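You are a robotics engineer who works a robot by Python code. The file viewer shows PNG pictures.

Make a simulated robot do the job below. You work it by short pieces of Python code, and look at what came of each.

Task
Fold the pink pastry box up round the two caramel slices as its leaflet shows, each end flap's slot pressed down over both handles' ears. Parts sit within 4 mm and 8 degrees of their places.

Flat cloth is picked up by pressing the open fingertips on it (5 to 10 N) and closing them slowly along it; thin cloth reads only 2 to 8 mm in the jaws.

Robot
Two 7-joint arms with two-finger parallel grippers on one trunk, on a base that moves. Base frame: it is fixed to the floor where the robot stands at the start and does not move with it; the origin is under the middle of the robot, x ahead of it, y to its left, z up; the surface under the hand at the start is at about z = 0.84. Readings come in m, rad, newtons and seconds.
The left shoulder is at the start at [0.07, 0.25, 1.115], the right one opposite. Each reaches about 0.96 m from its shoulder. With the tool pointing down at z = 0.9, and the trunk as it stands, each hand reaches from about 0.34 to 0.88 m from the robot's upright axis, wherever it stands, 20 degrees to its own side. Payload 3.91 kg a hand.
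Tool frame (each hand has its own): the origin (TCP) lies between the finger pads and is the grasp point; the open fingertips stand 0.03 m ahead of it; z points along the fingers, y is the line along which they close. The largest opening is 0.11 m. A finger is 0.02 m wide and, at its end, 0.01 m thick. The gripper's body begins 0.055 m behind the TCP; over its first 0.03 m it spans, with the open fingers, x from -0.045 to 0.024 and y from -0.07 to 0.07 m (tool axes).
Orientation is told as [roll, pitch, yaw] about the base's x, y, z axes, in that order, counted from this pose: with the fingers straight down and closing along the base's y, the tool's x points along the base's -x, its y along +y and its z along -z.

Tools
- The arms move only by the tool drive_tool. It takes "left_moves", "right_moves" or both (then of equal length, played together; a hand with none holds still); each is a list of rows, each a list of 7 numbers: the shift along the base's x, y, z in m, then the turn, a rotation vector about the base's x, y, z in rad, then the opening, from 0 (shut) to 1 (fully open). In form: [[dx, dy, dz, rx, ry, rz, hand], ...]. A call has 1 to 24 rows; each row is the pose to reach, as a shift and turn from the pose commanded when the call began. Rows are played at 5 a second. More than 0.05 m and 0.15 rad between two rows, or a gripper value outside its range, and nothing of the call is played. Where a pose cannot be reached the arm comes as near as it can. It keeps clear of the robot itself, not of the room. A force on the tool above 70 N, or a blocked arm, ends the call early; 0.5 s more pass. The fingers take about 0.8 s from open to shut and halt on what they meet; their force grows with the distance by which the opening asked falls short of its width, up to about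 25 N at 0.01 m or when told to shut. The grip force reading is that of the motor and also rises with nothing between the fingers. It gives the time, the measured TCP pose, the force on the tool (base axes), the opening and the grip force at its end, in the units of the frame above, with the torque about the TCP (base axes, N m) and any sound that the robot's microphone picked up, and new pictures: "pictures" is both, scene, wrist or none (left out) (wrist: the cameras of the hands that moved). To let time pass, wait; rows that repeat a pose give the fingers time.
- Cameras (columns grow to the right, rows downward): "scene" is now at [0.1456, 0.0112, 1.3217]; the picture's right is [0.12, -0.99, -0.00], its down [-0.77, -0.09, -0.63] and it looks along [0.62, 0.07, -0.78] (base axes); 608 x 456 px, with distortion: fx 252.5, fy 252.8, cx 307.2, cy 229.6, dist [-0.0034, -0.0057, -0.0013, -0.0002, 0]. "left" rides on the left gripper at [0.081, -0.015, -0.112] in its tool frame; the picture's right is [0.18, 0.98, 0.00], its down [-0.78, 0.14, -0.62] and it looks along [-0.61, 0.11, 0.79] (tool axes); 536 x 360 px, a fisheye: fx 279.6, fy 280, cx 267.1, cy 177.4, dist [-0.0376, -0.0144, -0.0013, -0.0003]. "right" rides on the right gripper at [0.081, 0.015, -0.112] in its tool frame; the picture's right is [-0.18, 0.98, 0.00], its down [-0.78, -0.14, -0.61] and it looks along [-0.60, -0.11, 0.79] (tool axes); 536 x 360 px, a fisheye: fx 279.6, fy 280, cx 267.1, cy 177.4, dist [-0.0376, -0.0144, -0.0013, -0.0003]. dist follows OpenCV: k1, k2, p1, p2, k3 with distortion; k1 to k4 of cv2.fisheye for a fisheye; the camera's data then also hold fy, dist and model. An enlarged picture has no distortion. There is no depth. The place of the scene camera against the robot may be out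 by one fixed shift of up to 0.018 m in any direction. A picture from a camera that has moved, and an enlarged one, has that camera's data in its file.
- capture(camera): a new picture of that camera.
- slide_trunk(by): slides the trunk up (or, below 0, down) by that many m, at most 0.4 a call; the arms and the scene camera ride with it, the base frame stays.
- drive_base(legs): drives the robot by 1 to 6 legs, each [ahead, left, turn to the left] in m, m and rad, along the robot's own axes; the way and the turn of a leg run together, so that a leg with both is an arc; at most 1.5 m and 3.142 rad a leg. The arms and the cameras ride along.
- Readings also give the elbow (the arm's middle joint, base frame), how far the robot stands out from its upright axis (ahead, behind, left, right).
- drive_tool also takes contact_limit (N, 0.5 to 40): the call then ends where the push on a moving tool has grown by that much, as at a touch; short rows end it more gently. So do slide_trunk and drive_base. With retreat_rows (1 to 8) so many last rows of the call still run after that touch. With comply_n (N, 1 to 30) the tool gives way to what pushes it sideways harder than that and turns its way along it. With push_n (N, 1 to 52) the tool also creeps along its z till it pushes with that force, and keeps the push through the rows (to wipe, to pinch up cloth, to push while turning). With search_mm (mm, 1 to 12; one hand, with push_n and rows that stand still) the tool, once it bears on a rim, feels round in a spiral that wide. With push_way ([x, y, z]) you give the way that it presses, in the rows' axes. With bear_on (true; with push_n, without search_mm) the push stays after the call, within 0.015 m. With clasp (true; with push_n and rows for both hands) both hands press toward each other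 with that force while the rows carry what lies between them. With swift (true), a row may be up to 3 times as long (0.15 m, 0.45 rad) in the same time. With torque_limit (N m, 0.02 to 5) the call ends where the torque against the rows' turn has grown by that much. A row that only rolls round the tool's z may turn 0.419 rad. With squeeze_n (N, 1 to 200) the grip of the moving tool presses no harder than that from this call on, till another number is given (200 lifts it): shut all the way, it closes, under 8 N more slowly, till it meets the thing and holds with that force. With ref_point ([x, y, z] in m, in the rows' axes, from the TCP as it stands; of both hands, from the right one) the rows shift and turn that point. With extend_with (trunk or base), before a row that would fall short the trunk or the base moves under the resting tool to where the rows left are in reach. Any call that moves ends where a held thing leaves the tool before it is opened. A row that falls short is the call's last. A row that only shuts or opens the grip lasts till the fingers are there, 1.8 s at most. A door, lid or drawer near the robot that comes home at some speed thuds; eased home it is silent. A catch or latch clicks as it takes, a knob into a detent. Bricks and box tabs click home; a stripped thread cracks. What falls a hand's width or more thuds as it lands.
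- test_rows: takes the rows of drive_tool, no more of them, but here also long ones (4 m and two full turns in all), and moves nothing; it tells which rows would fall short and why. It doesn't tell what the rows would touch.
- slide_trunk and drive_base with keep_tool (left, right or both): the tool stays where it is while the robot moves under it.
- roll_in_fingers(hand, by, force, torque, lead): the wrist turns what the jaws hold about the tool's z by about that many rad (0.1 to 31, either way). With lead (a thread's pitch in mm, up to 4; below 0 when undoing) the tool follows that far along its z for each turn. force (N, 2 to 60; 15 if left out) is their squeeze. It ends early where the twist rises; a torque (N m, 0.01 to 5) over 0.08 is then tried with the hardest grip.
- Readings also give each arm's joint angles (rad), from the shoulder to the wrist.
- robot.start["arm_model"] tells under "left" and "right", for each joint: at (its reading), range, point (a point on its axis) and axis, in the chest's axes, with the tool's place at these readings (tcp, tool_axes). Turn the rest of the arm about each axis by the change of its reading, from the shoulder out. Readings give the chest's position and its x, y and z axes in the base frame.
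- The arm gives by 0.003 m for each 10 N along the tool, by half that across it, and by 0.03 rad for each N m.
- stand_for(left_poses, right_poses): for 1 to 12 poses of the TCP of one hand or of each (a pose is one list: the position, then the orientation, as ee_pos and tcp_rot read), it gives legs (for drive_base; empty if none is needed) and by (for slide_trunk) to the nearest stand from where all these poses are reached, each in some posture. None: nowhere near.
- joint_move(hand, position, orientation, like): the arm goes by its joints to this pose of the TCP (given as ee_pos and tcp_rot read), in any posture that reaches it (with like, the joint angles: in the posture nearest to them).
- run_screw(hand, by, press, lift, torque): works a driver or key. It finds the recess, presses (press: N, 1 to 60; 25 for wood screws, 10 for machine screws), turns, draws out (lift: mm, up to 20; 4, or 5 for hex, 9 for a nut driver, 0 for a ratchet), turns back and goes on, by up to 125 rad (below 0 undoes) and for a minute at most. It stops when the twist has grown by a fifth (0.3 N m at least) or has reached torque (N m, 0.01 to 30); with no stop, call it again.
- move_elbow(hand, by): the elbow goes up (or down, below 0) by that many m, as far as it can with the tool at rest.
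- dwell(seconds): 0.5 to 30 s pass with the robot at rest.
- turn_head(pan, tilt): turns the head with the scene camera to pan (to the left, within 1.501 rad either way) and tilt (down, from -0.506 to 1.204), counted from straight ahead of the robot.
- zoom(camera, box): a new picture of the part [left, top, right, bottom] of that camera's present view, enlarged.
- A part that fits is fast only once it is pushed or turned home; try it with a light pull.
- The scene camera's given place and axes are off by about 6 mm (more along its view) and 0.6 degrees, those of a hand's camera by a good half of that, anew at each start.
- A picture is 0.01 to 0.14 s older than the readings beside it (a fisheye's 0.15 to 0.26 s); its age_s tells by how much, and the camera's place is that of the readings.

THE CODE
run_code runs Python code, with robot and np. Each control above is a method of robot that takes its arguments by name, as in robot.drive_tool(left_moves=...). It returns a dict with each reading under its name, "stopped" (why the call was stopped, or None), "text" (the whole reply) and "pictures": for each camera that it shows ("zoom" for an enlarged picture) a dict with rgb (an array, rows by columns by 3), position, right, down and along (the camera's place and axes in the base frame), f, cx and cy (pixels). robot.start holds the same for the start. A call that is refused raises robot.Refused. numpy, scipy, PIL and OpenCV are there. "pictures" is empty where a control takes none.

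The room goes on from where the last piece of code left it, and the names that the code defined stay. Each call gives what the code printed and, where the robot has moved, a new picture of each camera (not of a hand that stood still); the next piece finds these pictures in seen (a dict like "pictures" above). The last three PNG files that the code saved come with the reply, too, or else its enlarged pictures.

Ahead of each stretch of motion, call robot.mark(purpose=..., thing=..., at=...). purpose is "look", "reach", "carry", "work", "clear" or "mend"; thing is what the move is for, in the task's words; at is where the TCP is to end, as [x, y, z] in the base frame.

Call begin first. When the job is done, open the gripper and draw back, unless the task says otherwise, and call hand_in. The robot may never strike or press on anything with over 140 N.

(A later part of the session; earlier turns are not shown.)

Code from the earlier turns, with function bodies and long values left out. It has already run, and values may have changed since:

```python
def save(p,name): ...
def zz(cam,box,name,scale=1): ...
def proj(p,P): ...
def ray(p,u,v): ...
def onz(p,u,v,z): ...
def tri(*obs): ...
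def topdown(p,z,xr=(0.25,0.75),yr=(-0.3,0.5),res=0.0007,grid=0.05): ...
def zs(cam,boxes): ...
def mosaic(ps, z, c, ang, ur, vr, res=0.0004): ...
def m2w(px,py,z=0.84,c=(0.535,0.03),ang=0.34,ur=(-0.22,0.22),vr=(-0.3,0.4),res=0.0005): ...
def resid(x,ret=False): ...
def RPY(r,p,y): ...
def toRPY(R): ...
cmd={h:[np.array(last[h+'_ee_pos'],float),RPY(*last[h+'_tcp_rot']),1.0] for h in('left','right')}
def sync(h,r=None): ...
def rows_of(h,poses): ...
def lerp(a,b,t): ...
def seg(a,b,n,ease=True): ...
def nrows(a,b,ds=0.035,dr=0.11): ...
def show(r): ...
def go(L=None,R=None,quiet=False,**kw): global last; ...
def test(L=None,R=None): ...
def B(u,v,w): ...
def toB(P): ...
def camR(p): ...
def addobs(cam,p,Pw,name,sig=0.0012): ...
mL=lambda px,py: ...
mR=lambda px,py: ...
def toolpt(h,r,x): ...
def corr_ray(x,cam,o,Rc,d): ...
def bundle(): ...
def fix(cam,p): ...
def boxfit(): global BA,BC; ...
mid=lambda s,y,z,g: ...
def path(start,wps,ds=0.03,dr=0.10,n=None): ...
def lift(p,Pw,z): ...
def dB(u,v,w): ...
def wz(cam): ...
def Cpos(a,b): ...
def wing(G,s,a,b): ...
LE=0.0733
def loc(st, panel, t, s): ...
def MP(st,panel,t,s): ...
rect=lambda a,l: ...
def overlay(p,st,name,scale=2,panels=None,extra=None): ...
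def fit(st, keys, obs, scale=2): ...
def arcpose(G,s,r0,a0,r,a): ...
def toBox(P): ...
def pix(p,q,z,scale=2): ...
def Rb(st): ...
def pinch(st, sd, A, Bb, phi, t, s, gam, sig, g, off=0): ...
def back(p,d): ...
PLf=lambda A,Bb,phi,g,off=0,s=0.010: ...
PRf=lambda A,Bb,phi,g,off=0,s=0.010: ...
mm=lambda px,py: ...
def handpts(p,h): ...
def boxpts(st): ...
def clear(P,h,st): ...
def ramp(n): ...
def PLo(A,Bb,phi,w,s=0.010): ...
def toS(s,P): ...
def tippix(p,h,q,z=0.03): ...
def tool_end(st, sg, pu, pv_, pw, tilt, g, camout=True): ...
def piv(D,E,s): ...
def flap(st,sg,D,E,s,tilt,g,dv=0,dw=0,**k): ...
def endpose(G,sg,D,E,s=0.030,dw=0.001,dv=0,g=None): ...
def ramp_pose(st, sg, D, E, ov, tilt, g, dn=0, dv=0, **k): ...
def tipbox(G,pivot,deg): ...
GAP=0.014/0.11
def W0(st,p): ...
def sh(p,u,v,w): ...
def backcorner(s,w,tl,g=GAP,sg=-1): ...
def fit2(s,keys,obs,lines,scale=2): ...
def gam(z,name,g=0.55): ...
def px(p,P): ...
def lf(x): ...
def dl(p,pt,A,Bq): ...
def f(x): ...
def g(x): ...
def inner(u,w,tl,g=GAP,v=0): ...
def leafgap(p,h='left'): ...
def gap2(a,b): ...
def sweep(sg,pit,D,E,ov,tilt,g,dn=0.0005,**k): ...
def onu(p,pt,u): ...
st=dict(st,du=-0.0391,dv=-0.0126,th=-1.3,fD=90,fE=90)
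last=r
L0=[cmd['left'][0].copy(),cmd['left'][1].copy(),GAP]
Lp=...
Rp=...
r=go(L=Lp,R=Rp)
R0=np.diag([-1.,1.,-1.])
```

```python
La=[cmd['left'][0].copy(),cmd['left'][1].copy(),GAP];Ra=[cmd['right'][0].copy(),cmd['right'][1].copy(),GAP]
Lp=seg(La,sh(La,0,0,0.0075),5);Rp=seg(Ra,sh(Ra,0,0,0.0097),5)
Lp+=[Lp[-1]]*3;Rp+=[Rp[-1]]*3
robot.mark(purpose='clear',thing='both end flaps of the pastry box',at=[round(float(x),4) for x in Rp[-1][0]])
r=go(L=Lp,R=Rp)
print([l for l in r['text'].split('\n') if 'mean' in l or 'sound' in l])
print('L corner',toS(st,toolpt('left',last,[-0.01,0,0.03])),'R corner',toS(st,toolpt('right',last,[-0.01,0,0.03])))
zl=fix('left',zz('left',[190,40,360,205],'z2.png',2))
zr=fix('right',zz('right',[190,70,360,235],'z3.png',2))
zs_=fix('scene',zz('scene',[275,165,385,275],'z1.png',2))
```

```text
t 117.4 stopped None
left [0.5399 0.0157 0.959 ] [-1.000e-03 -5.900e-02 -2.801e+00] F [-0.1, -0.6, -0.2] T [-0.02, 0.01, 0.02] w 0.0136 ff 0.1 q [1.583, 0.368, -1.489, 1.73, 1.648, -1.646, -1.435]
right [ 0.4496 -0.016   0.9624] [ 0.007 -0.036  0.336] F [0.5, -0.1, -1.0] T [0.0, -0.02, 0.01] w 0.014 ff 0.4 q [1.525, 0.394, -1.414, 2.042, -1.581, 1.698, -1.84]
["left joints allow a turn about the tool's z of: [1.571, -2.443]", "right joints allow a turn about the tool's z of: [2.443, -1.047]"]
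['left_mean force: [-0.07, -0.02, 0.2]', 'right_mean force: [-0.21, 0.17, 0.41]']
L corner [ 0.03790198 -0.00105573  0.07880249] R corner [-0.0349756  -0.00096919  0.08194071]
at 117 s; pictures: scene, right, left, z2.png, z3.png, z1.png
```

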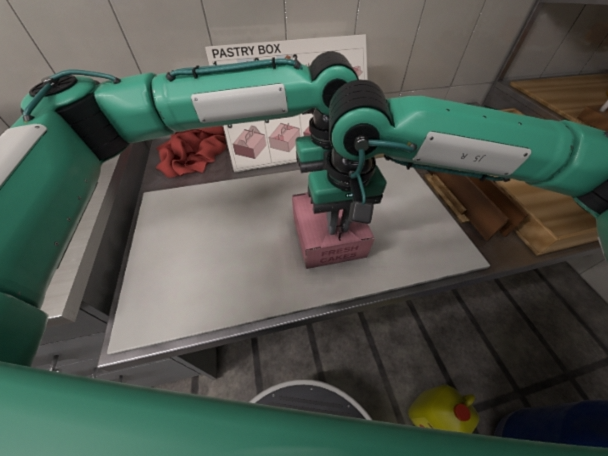

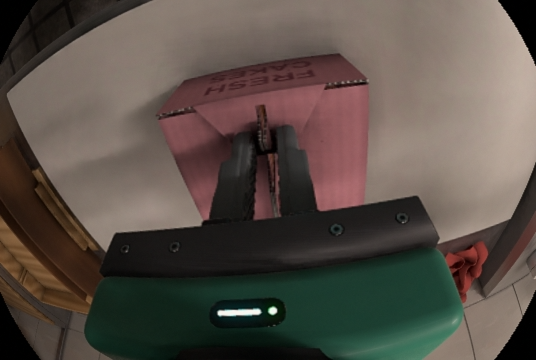

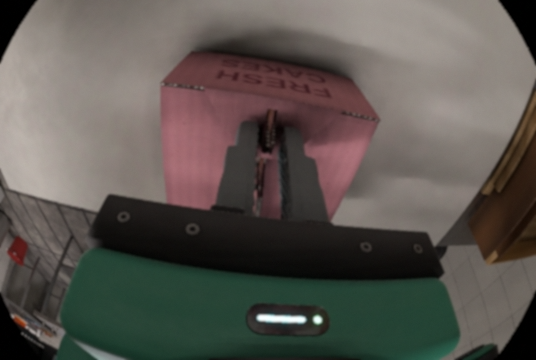

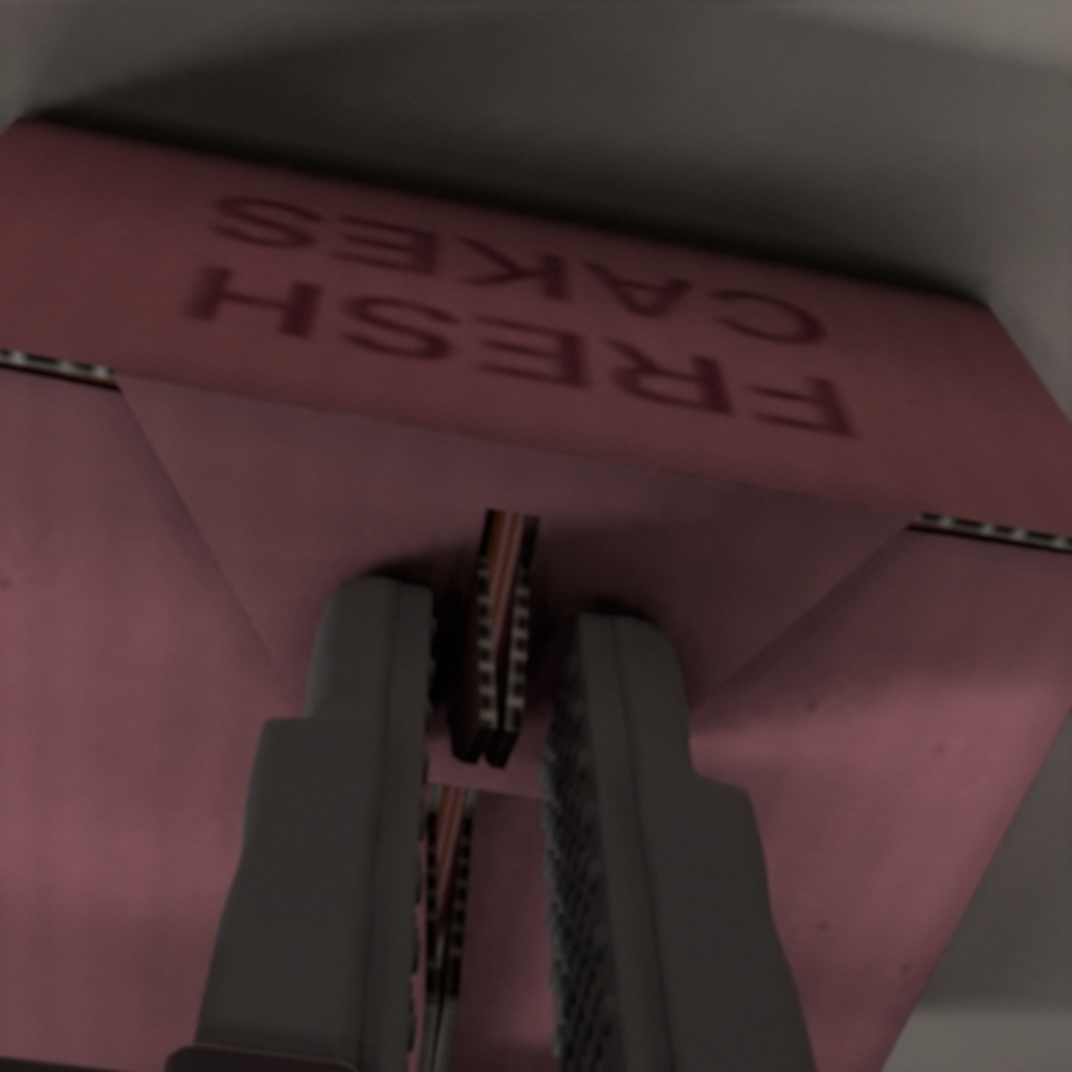

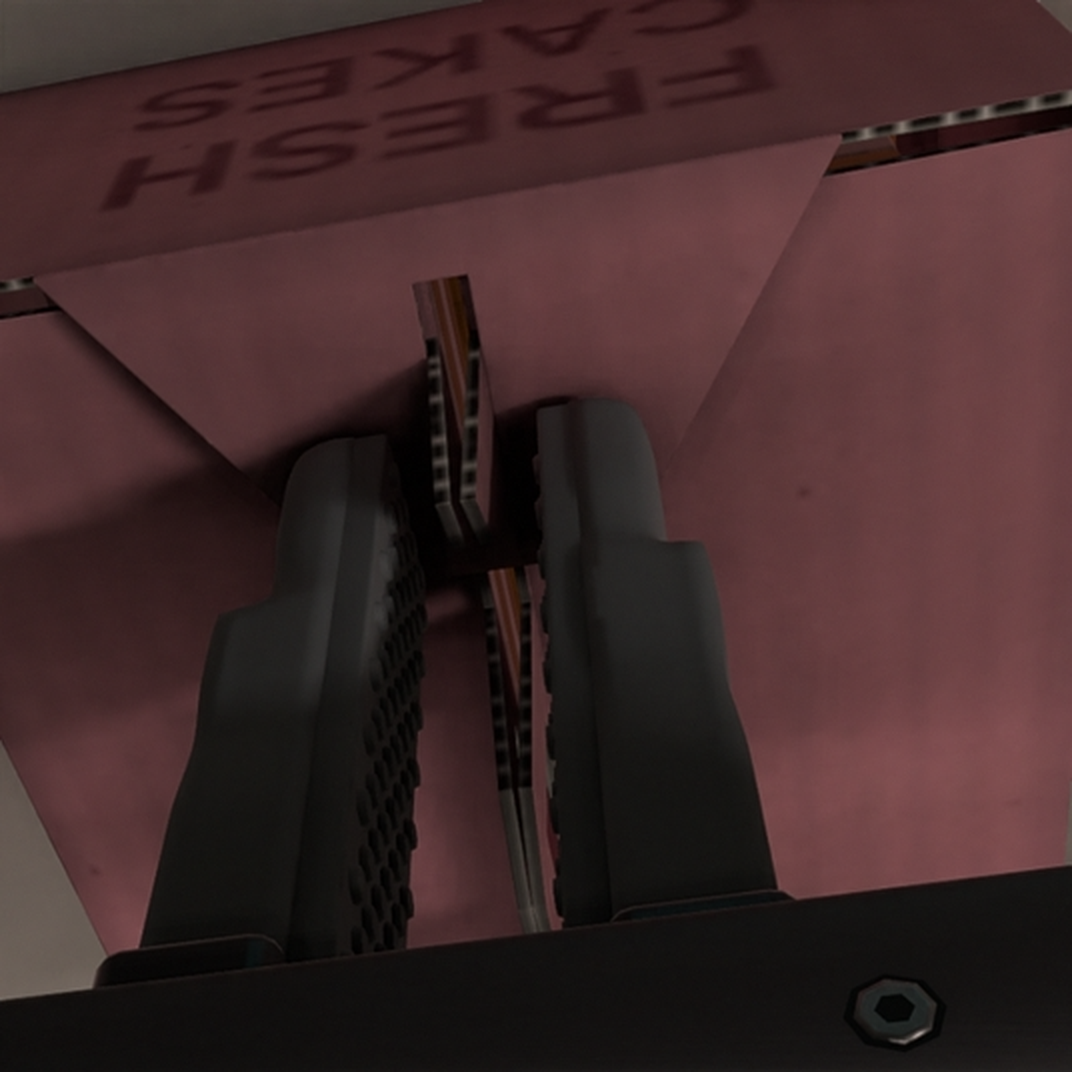

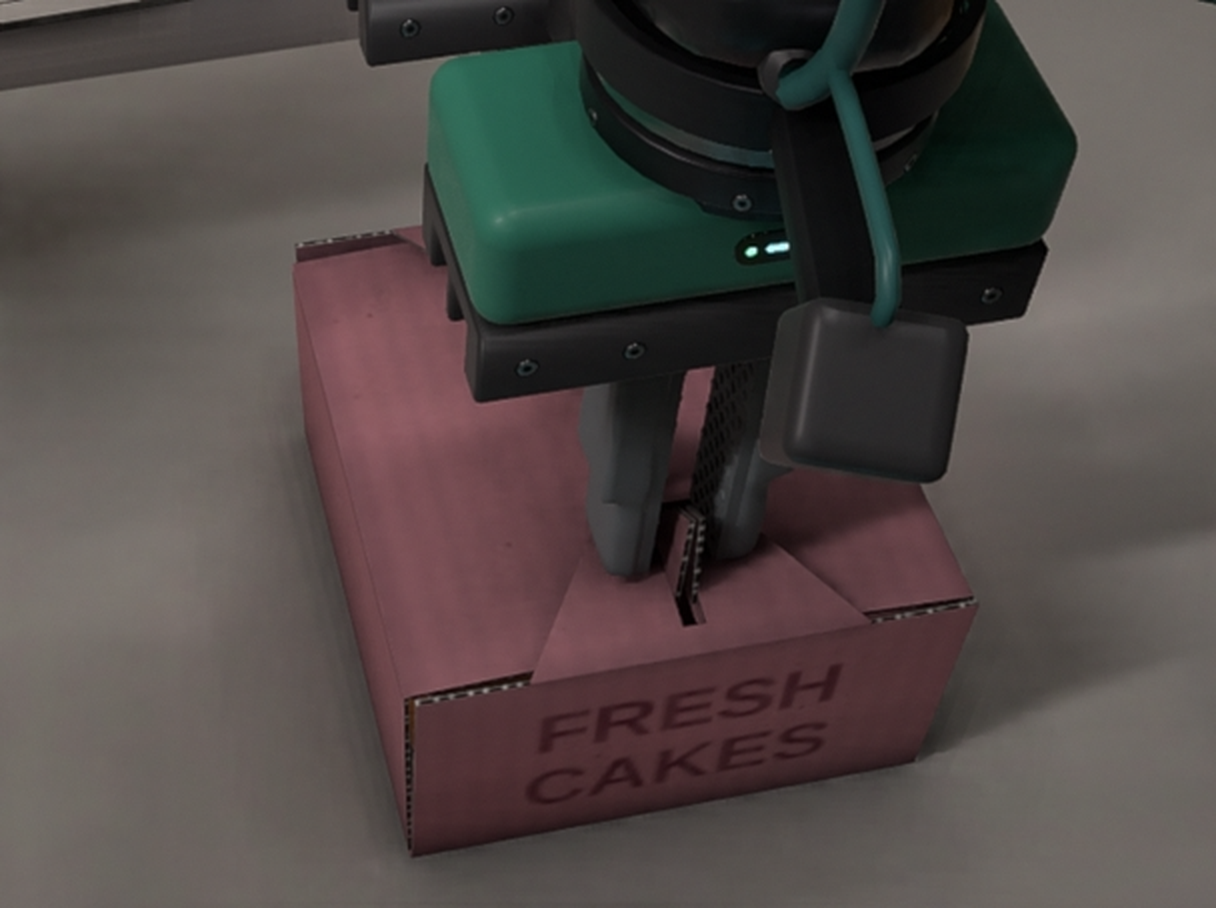

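```python
zl=fix('left',zz('left',[150,30,400,230],'z2.png',2))
zr=fix('right',zz('right',[140,30,390,230],'z3.png',2))
zs_=fix('scene',zz('scene',[285,185,385,275],'z1.png',2))
```

```text
at 117 s; pictures: z2.png, z3.png, z1.png
```

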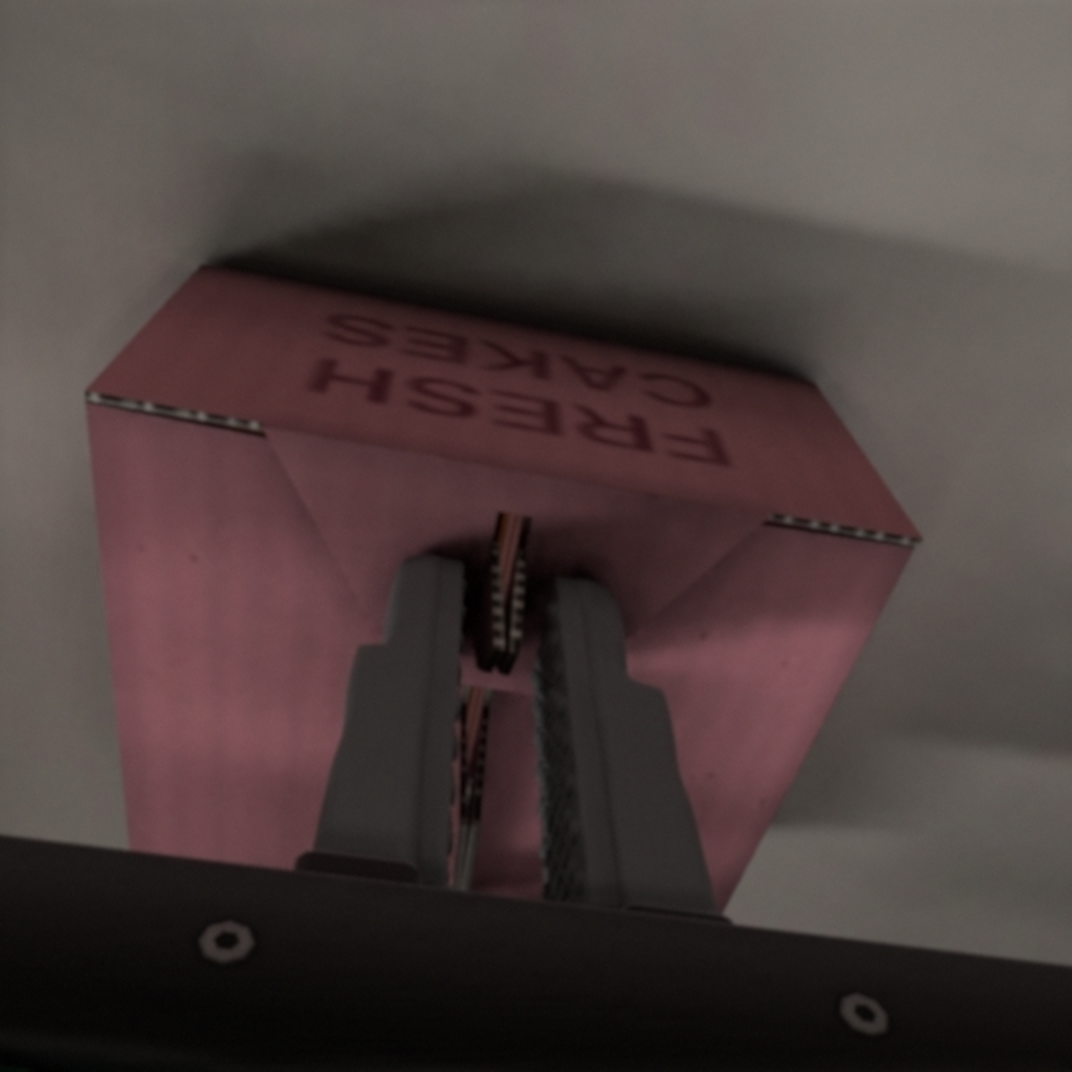

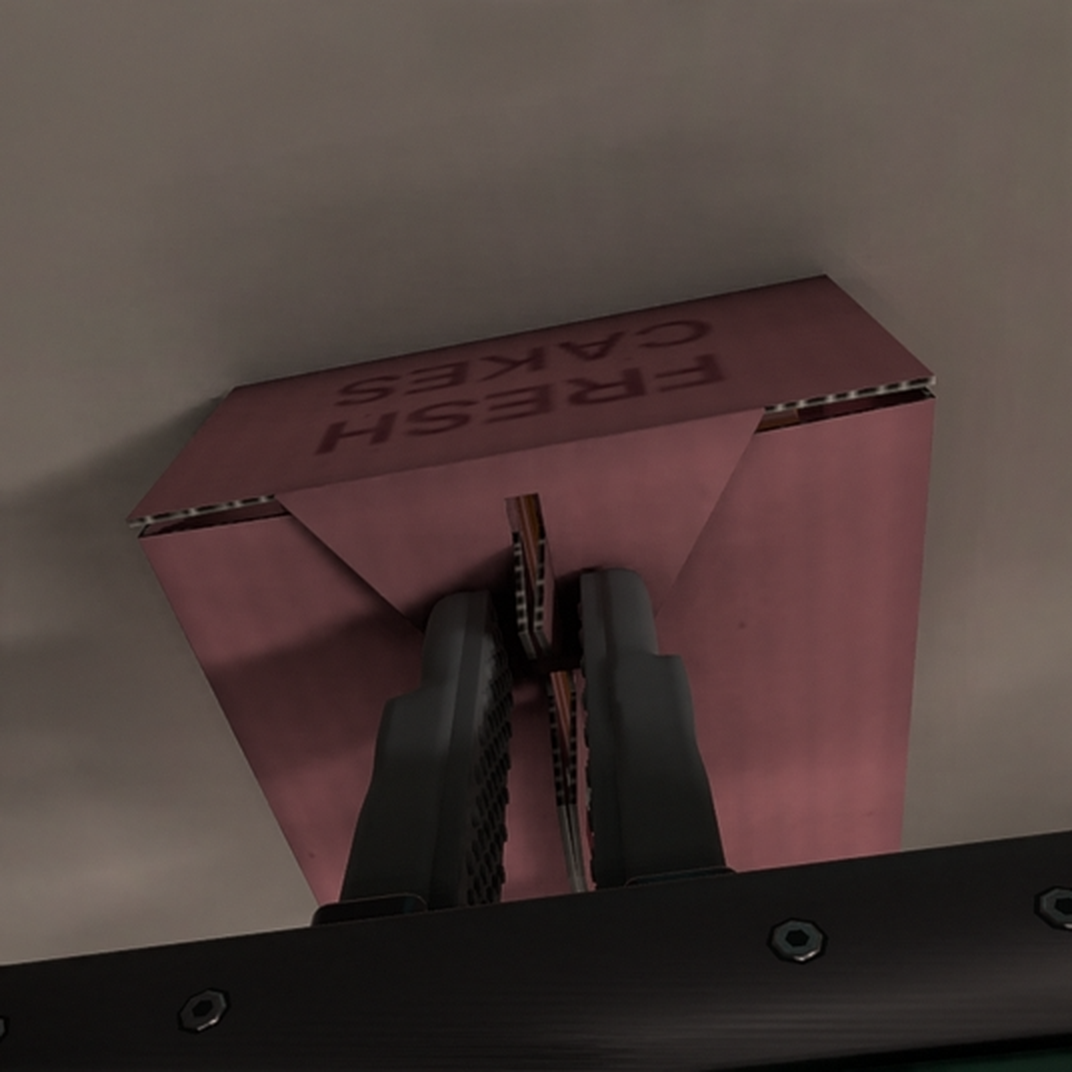

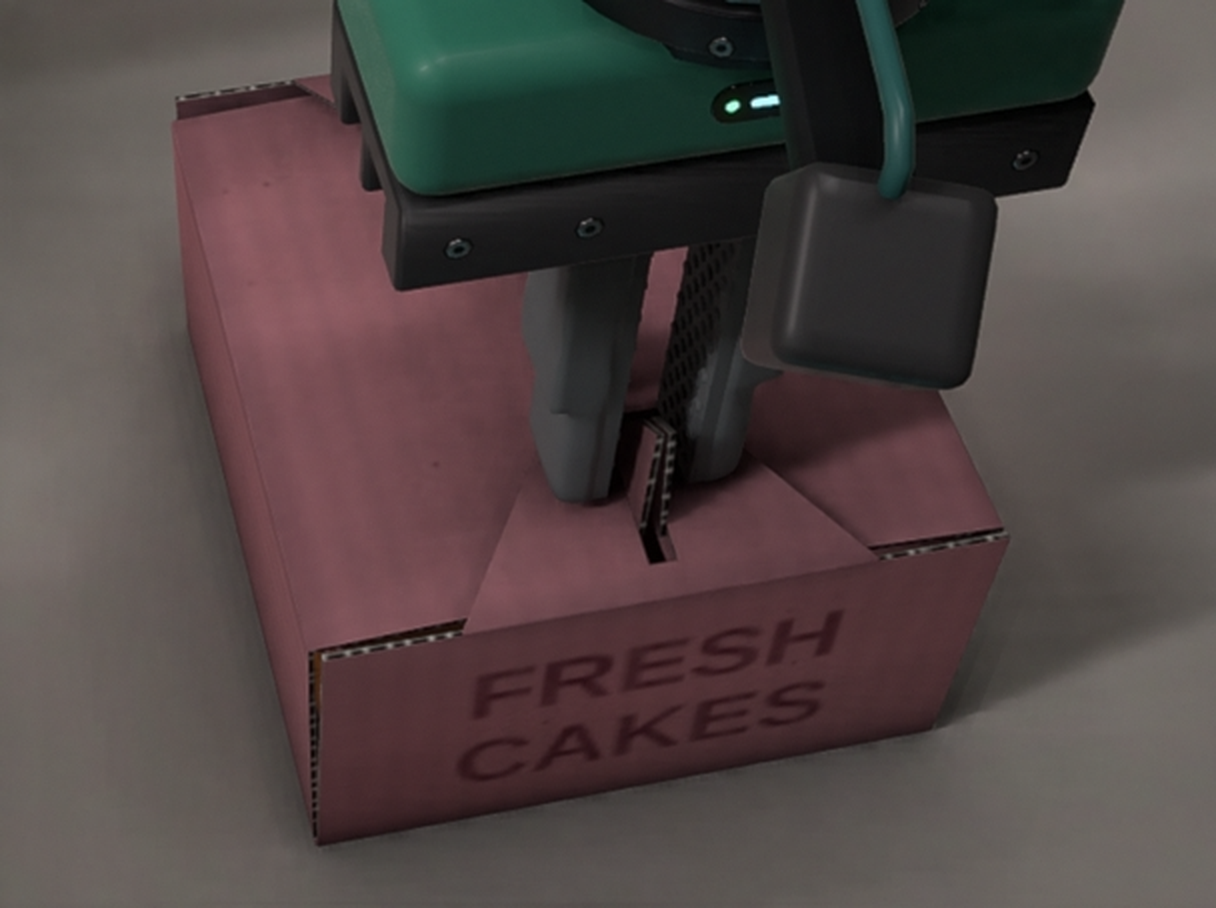

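```python
La=[cmd['left'][0].copy(),cmd['left'][1].copy(),GAP];Ra=[cmd['right'][0].copy(),cmd['right'][1].copy(),GAP]
hs=[.002,.005,.009,.014,.021,.029,.037,.043,.046];us=[0,0,0,0,0,0.0005,0.001,0.002,0.003];gs=[GAP]*5+[0.2,0.3,0.4,0.45]
Lp=[[sh(La,u,0,h)[0],La[1],g] for h,u,g in zip(hs,us,gs)];Rp=[[sh(Ra,-u,0,h)[0],Ra[1],g] for h,u,g in zip(hs,us,gs)]
robot.mark(purpose='clear',thing='the pastry box',at=[round(float(x),4) for x in Rp[-1][0]])
r=go(L=Lp,R=Rp)
zl=fix('left',zz('left',[150,10,400,210],'z2.png',2))
zr=fix('right',zz('right',[140,10,390,210],'z3.png',2))
zs_=fix('scene',zz('scene',[285,185,385,275],'z1.png',2))
```

```text
t 119.5 stopped None
left [0.5436 0.0152 1.0031] [-1.000e-03 -5.900e-02 -2.801e+00] F [-0.1, 1.3, -0.1] T [0.02, 0.0, 0.01] w 0.0492 ff 0.0 q [1.644, 0.36, -1.454, 1.703, 1.714, -1.698, -1.442]
right [ 0.447  -0.016   1.0072] [ 0.01  -0.033  0.34 ] F [-0.8, 0.3, 0.6] T [0.0, -0.02, -0.02] w 0.0497 ff 0.0 q [1.587, 0.387, -1.354, 2.032, -1.492, 1.745, -1.831]
["left joints allow a turn about the tool's z of: [1.571, -2.443]", "right joints allow a turn about the tool's z of: [2.443, -1.047]"]
at 120 s; pictures: scene, right, left, z2.png, z3.png, z1.png
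```

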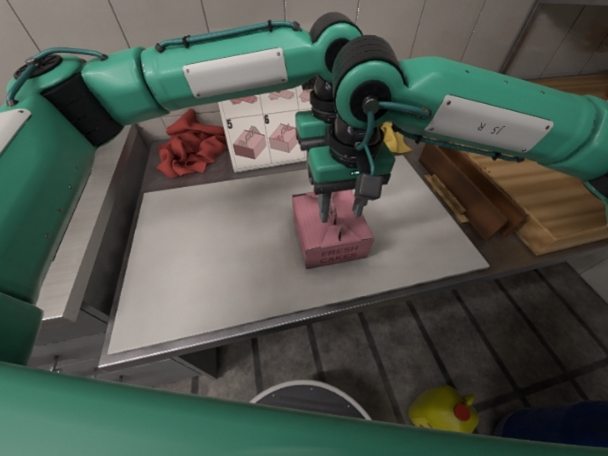

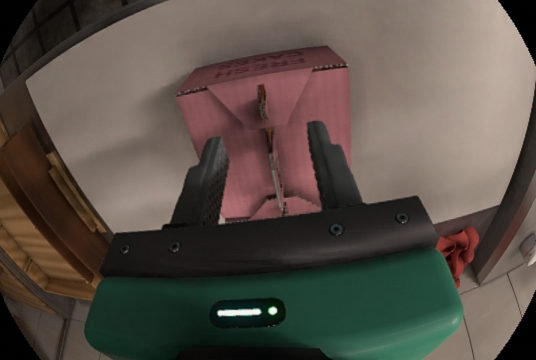

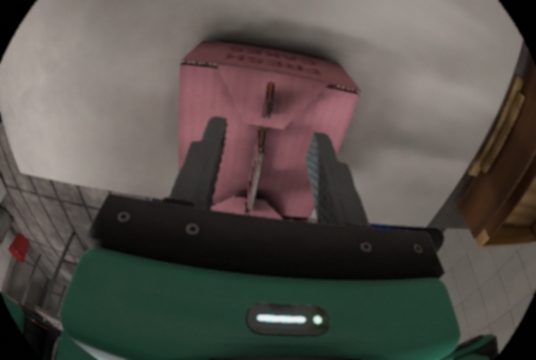

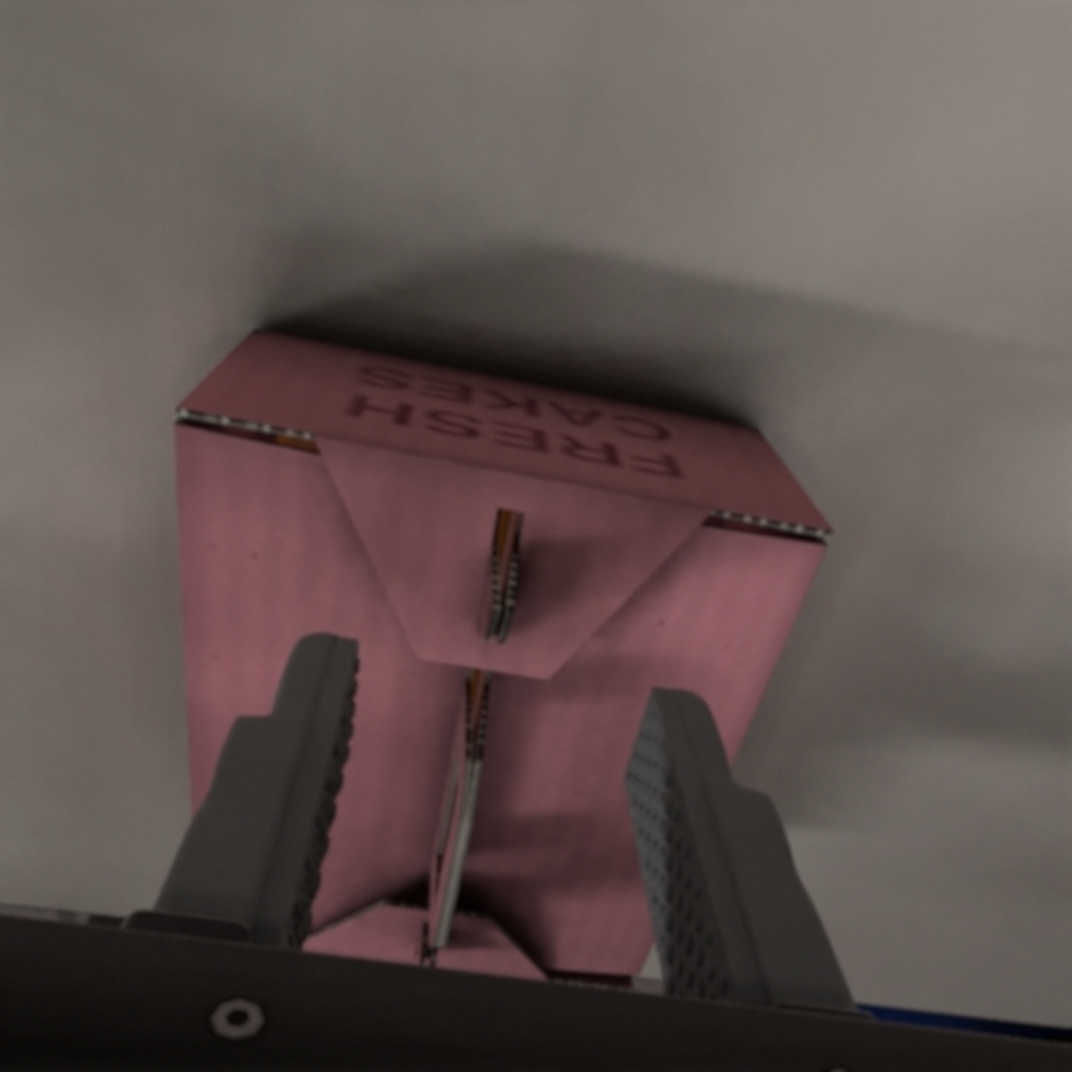

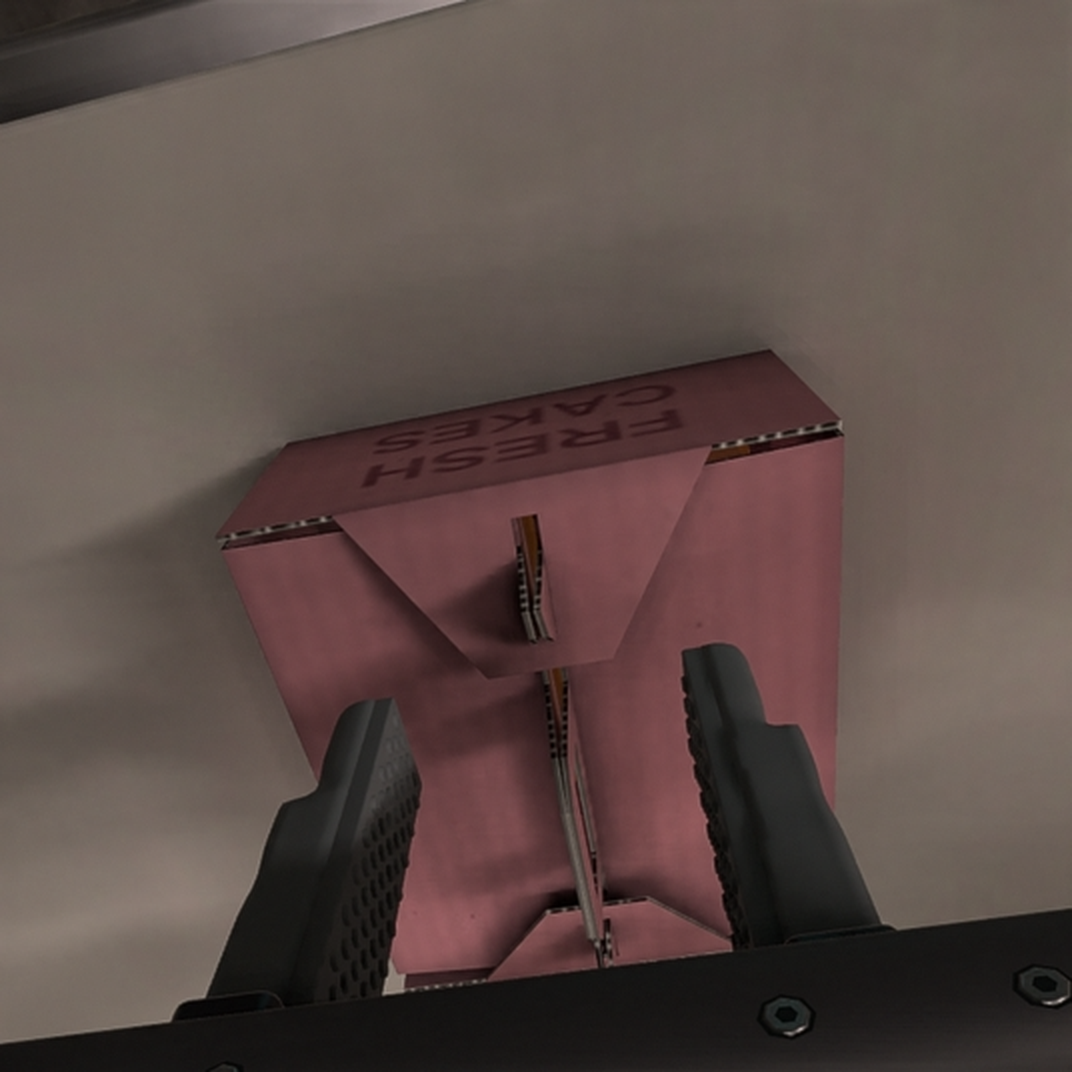

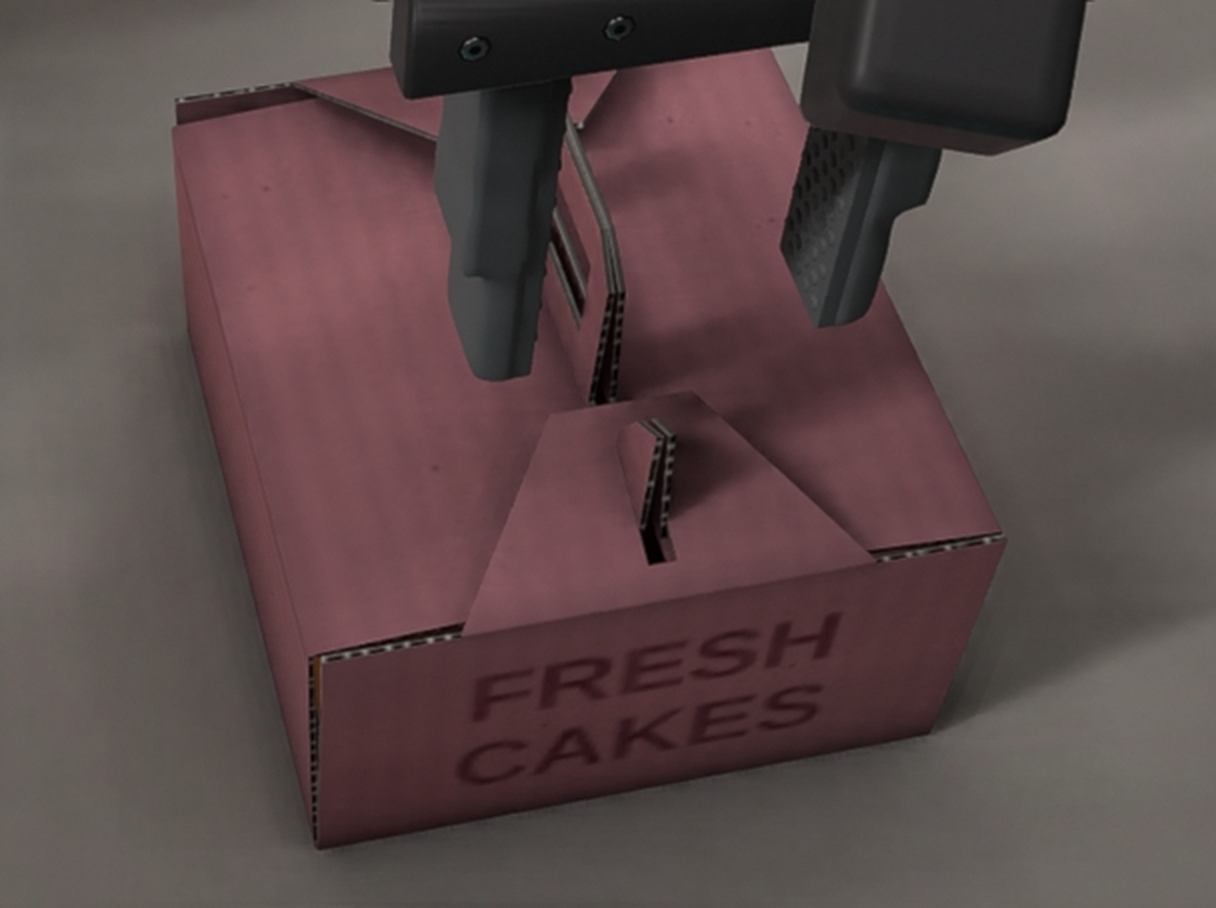

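```python
def tri(obs):
    A=np.zeros((3,3));b=np.zeros(3);rs=[]
    for p,pt in obs:
        o,d=ray(p,pt[0]/2-0.5,pt[1]/2-0.5);M=np.eye(3)-np.outer(d,d);A+=M;b+=M@o;rs.append((o,M))
    X=np.linalg.solve(A,b);return toS(st,X),max(np.linalg.norm(M@(X-o)) for o,M in rs)
T={'n tip+':[(zr,(613,658)),(zl,(384,900)),(zs_,(551,413))],'n tip-':[(zr,(484,679)),(zl,(478,914)),(zs_,(694,390))],
'f tip+':[(zr,(646,897)),(zl,(419,657))],'f tip-':[(zr,(549,908)),(zl,(549,680))],
'n base+':[(zr,(711,446)),(zs_,(463,637))],'n base-':[(zr,(334,516)),(zs_,(878,563))],
'f base+':[(zl,(316,437)),(zs_,(294,82))],'f top+':[(zl,(177,409)),(zs_,(176,99))],'f roof+':[(zl,(175,424)),(zs_,(174,127))],
'n top+':[(zr,(841,421)),(zs_,(324,663))],'n bot+':[(zr,(770,350)),(zs_,(319,849))],'n bot-':[(zr,(289,443)),(zs_,(931,733))],
'post n':[(zr,(560,758)),(zs_,(617,293))],'post f':[(zl,(474,760)),(zr,(596,940))]}
for k,o in T.items():
    X,e=tri(o);print(k,np.round(X*1000,1),round(e*1000,1))
s=dict(st,nD=87,fD=87,nE=80,fE=80)
fit2(s,['du','dv','th','nD','nE'],[(zr,(484,679),'nE',-0.0143,0.039),(zr,(613,658),'nE',0.0143,0.039),(zr,(334,516),'nE',-0.04,0),(zr,(711,446),'nE',0.04,0),(zr,(217,537),'nD',-0.066,LE),(zr,(841,421),'nD',0.066,LE),(zr,(289,443),'nD',-0.066,0),(zr,(770,350),'nD',0.066,0),(zl,(384,900),'nE',0.0143,0.039),(zl,(478,914),'nE',-0.0143,0.039),(zs_,(551,413),'nE',0.0143,0.039),(zs_,(694,390),'nE',-0.0143,0.039)],[])
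s2=dict(s)
fit2(s2,['du','dv','th','fD','fE'],[(zl,(419,657),'fE',0.0143,0.039),(zl,(549,680),'fE',-0.0143,0.039),(zl,(316,437),'fE',0.04,0),(zl,(711,512),'fE',-0.04,0),(zl,(177,409),'fD',0.066,LE),(zl,(833,533),'fD',-0.066,LE),(zl,(257,330),'fD',0.066,0),(zl,(757,425),'fD',-0.066,0),(zr,(646,897),'fE',0.0143,0.039),(zr,(549,908),'fE',-0.0143,0.039)],[])
```

```text
n tip+ [-36.1  12.9  84.5] 1.8
n tip- [-36.4 -14.6  84.8] 0.4
f tip+ [38.  12.5 84.5] 1.4
f tip- [ 37.7 -15.1  84.3] 2.3
n base+ [-73.9  39.8  72.5] 0.6
n base- [-72.9 -40.6  70.3] 0.8
f base+ [75.2 38.2 71.4] 1.3
f top+ [75.5 64.6 71.2] 1.0
f roof+ [71.2 66.1 67.3] 0.9
n top+ [-74.1  65.7  72.5] 0.6
n bot+ [-71.1  65.9  -0.3] 0.7
n bot- [-70.4 -66.6  -2.3] 0.8
post n [-27.9   0.3 107.1] 0.6
post f [ 29.3  -1.4 106.4] 1.5
{'du': -0.0391, 'dv': -0.013, 'th': -1.5, 'nD': 87.7, 'nE': 75.0} [  0  -1  -2  -1  -5   0  -1   1  -6   0   0   2  -4   0  -1   1 -11   0
   1   1  -5   0  -2  -1]
{'du': -0.0356, 'dv': -0.0152, 'th': -1.4, 'fD': 89.0, 'fE': 74.9} [ -3  -2  -2  -3  -3  -1  -2  -1  -1   1  -3   1  -2  -3  -1   3  -8   0
 -14   4]
at 120 s; pictures: none, as the robot has not moved
```

```python
def LT(w,g=GAP,u=0.0372): return tool_end(st,1,u,-0.0002,w,3,g)
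def RT(w,g=GAP,u=-0.036): return tool_end(st,-1,u,0.0004,w,2,g)
print(toS(st,cmd['left'][0]+cmd['left'][1]@[-0.01,0,0.03]),toS(st,cmd['right'][0]+cmd['right'][1]@[-0.01,0,0.03]))
gs=[0.36,0.24,GAP]+[GAP]*10
wl=[.118,.108,.097,.088,.081,.076,.072,.0695,.068,.068,.068,.068]
Lp=[LT(w,g) for w,g in zip(wl,gs)];Rp=[RT(w+0.0015,g) for w,g in zip(wl,gs)]
print(min(gap2(a,b) for a,b in zip(Lp,Rp)))
t_=test(L=Lp,R=Rp)
def rep():
    print([l for l in last['text'].split('\n') if 'mean' in l or 'sound' in l])
    for h in('left','right'): print(h,'inner',np.round(toS(st,toolpt(h,last,[-0.01,0,0.03]))*1000,1),'outer',np.round(toS(st,toolpt(h,last,[0.01,0,0.03]))*1000,1))
if 'every row is in reach' in t_['text']:
    robot.mark(purpose='work',thing="both end flaps' slots pressed down over the ears",at=[round(float(x),4) for x in Rp[-1][0]])
    r=go(L=Lp,R=Rp);rep()
    zl=fix('left',zz('left',[190,40,360,205],'z2.png',2))
    zr=fix('right',zz('right',[190,70,360,235],'z3.png',2))
    zs_=fix('scene',zz('scene',[285,185,385,275],'z1.png',2))
```

```text
[ 0.04099997 -0.00048691  0.1234    ] [-0.03859125  0.00056662  0.1263    ]
0.011
every row is in reach
t 122.0 stopped None
left [0.5385 0.0146 0.9502] [ 1.0e-03 -6.3e-02 -2.8e+00] F [-3.1, -1.8, 5.9] T [-0.07, 0.03, 0.01] w 0.0134 ff 0.1 q [1.564, 0.372, -1.494, 1.735, 1.634, -1.637, -1.435]
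right [ 0.448  -0.017   0.9503] [ 0.006 -0.041  0.332] F [1.8, 1.5, 2.1] T [0.03, 0.01, -0.01] w 0.0143 ff 0.0 q [1.504, 0.4, -1.428, 2.053, -1.613, 1.686, -1.831]
["left joints allow a turn about the tool's z of: [1.571, -2.443]", "right joints allow a turn about the tool's z of: [2.443, -1.047]"]
['left_mean force: [-2.26, -1.94, 6.82]', 'right_mean force: [1.15, 1.14, 1.96]']
left inner [36.1 -1.7 70. ] outer [56.1 -1.6 68.8]
right inner [-36.7  -1.5  69.9] outer [-56.7  -1.4  69.1]
at 122 s; pictures: scene, right, left, z2.png, z3.png, z1.png
```

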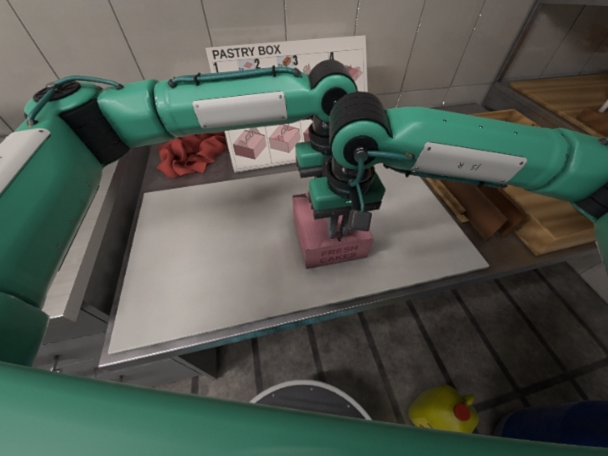

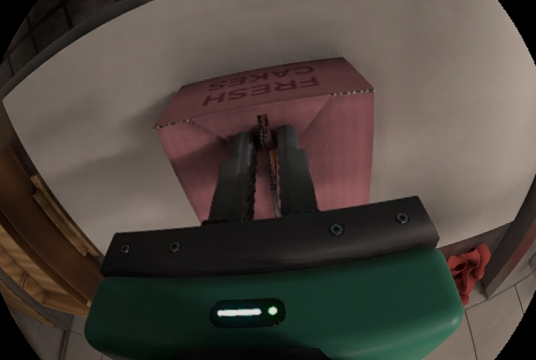

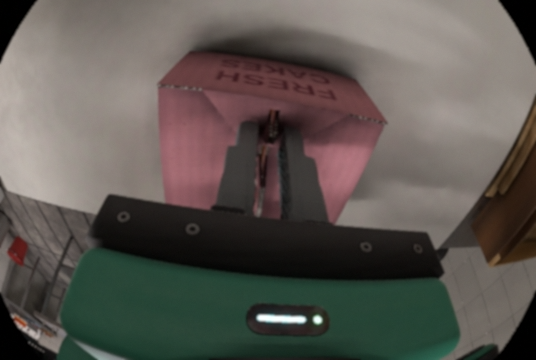

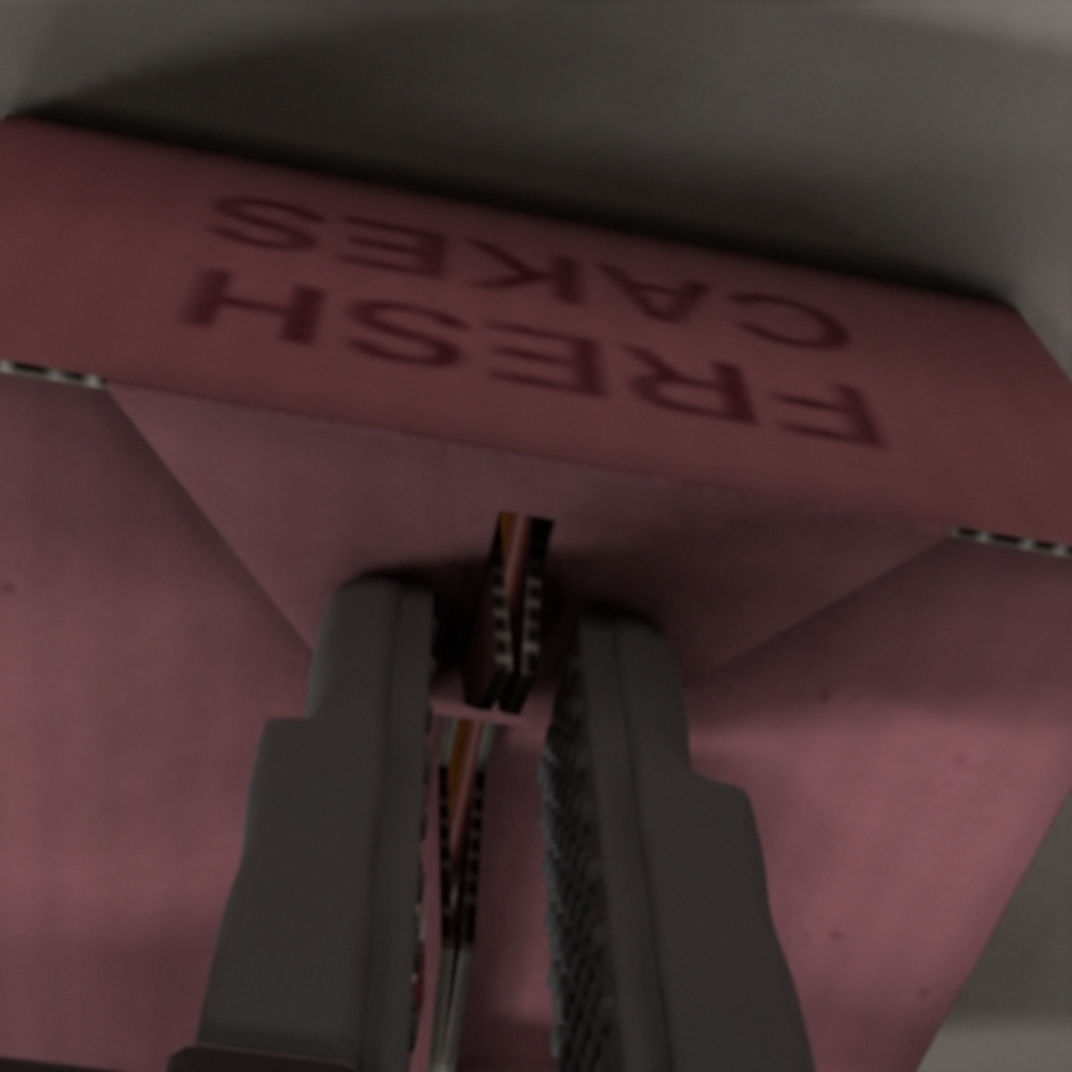

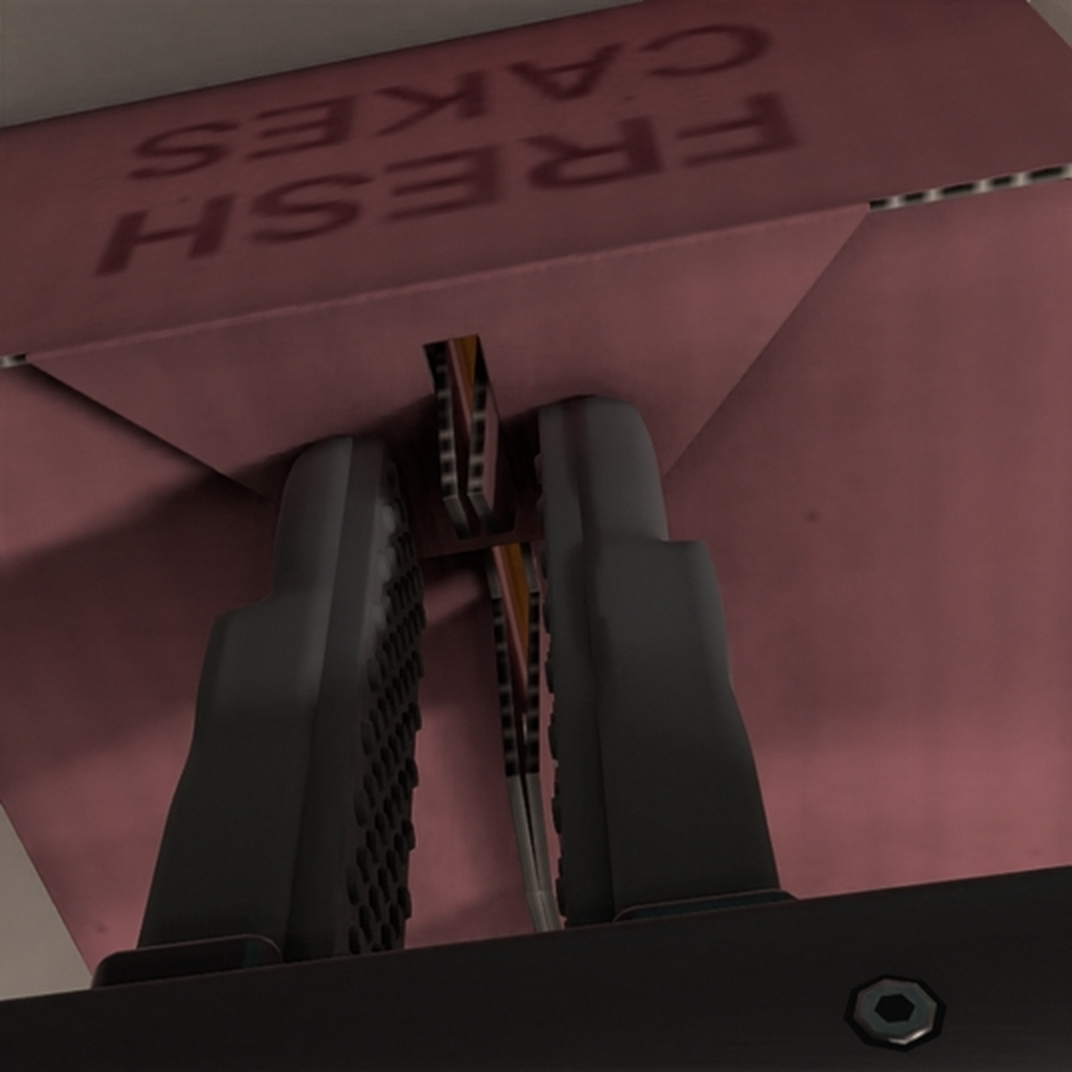

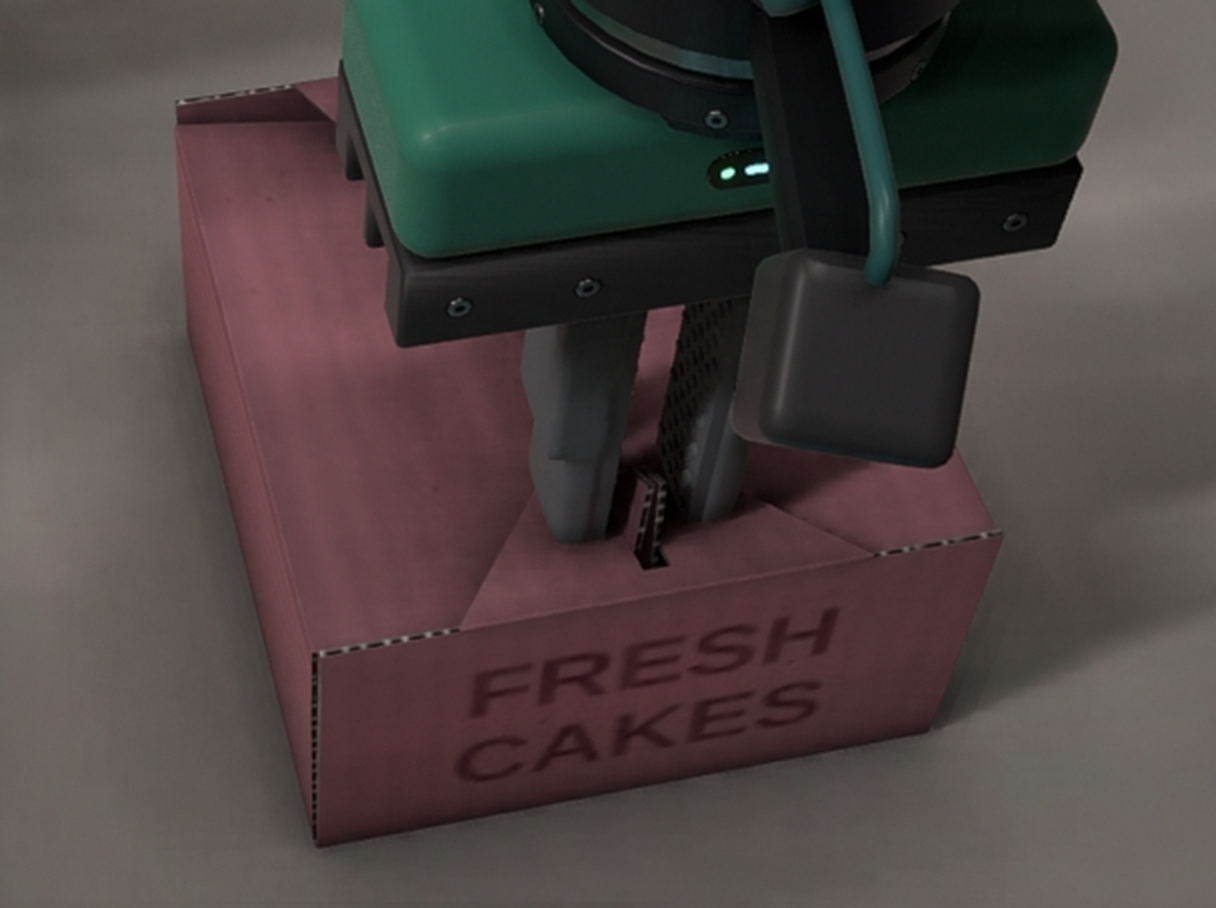

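```python
def onu(p,pt,u):
    o,d=ray(p,pt[0]/2-0.5,pt[1]/2-0.5);a=toS(st,o);b=toS(st,o+d)-a;return np.round((a+b*(u-a[0])/b[0])*1000,1)
print('far post top',onu(zl,(457,945),0.0293),'near post top',onu(zr,(523,776),-0.0279),'strip',onu(zl,(462,768),0.0293),onu(zr,(516,595),-0.0279))
r=robot.dwell(seconds=3);last=r;rep()
```

```text
far post top [29.3 -1.  90.9] near post top [-27.9   0.5  92. ] strip [29.3 -0.8 60.7] [-27.9   0.7  61.5]
['left_mean force: [-2.69, -2.11, 6.09]', 'right_mean force: [1.58, 1.11, 1.73]']
left inner [36.1 -1.6 69.9] outer [56.1 -1.5 68.7]
right inner [-36.7  -1.5  69.8] outer [-56.7  -1.4  69. ]
at 125 s; pictures: scene
```

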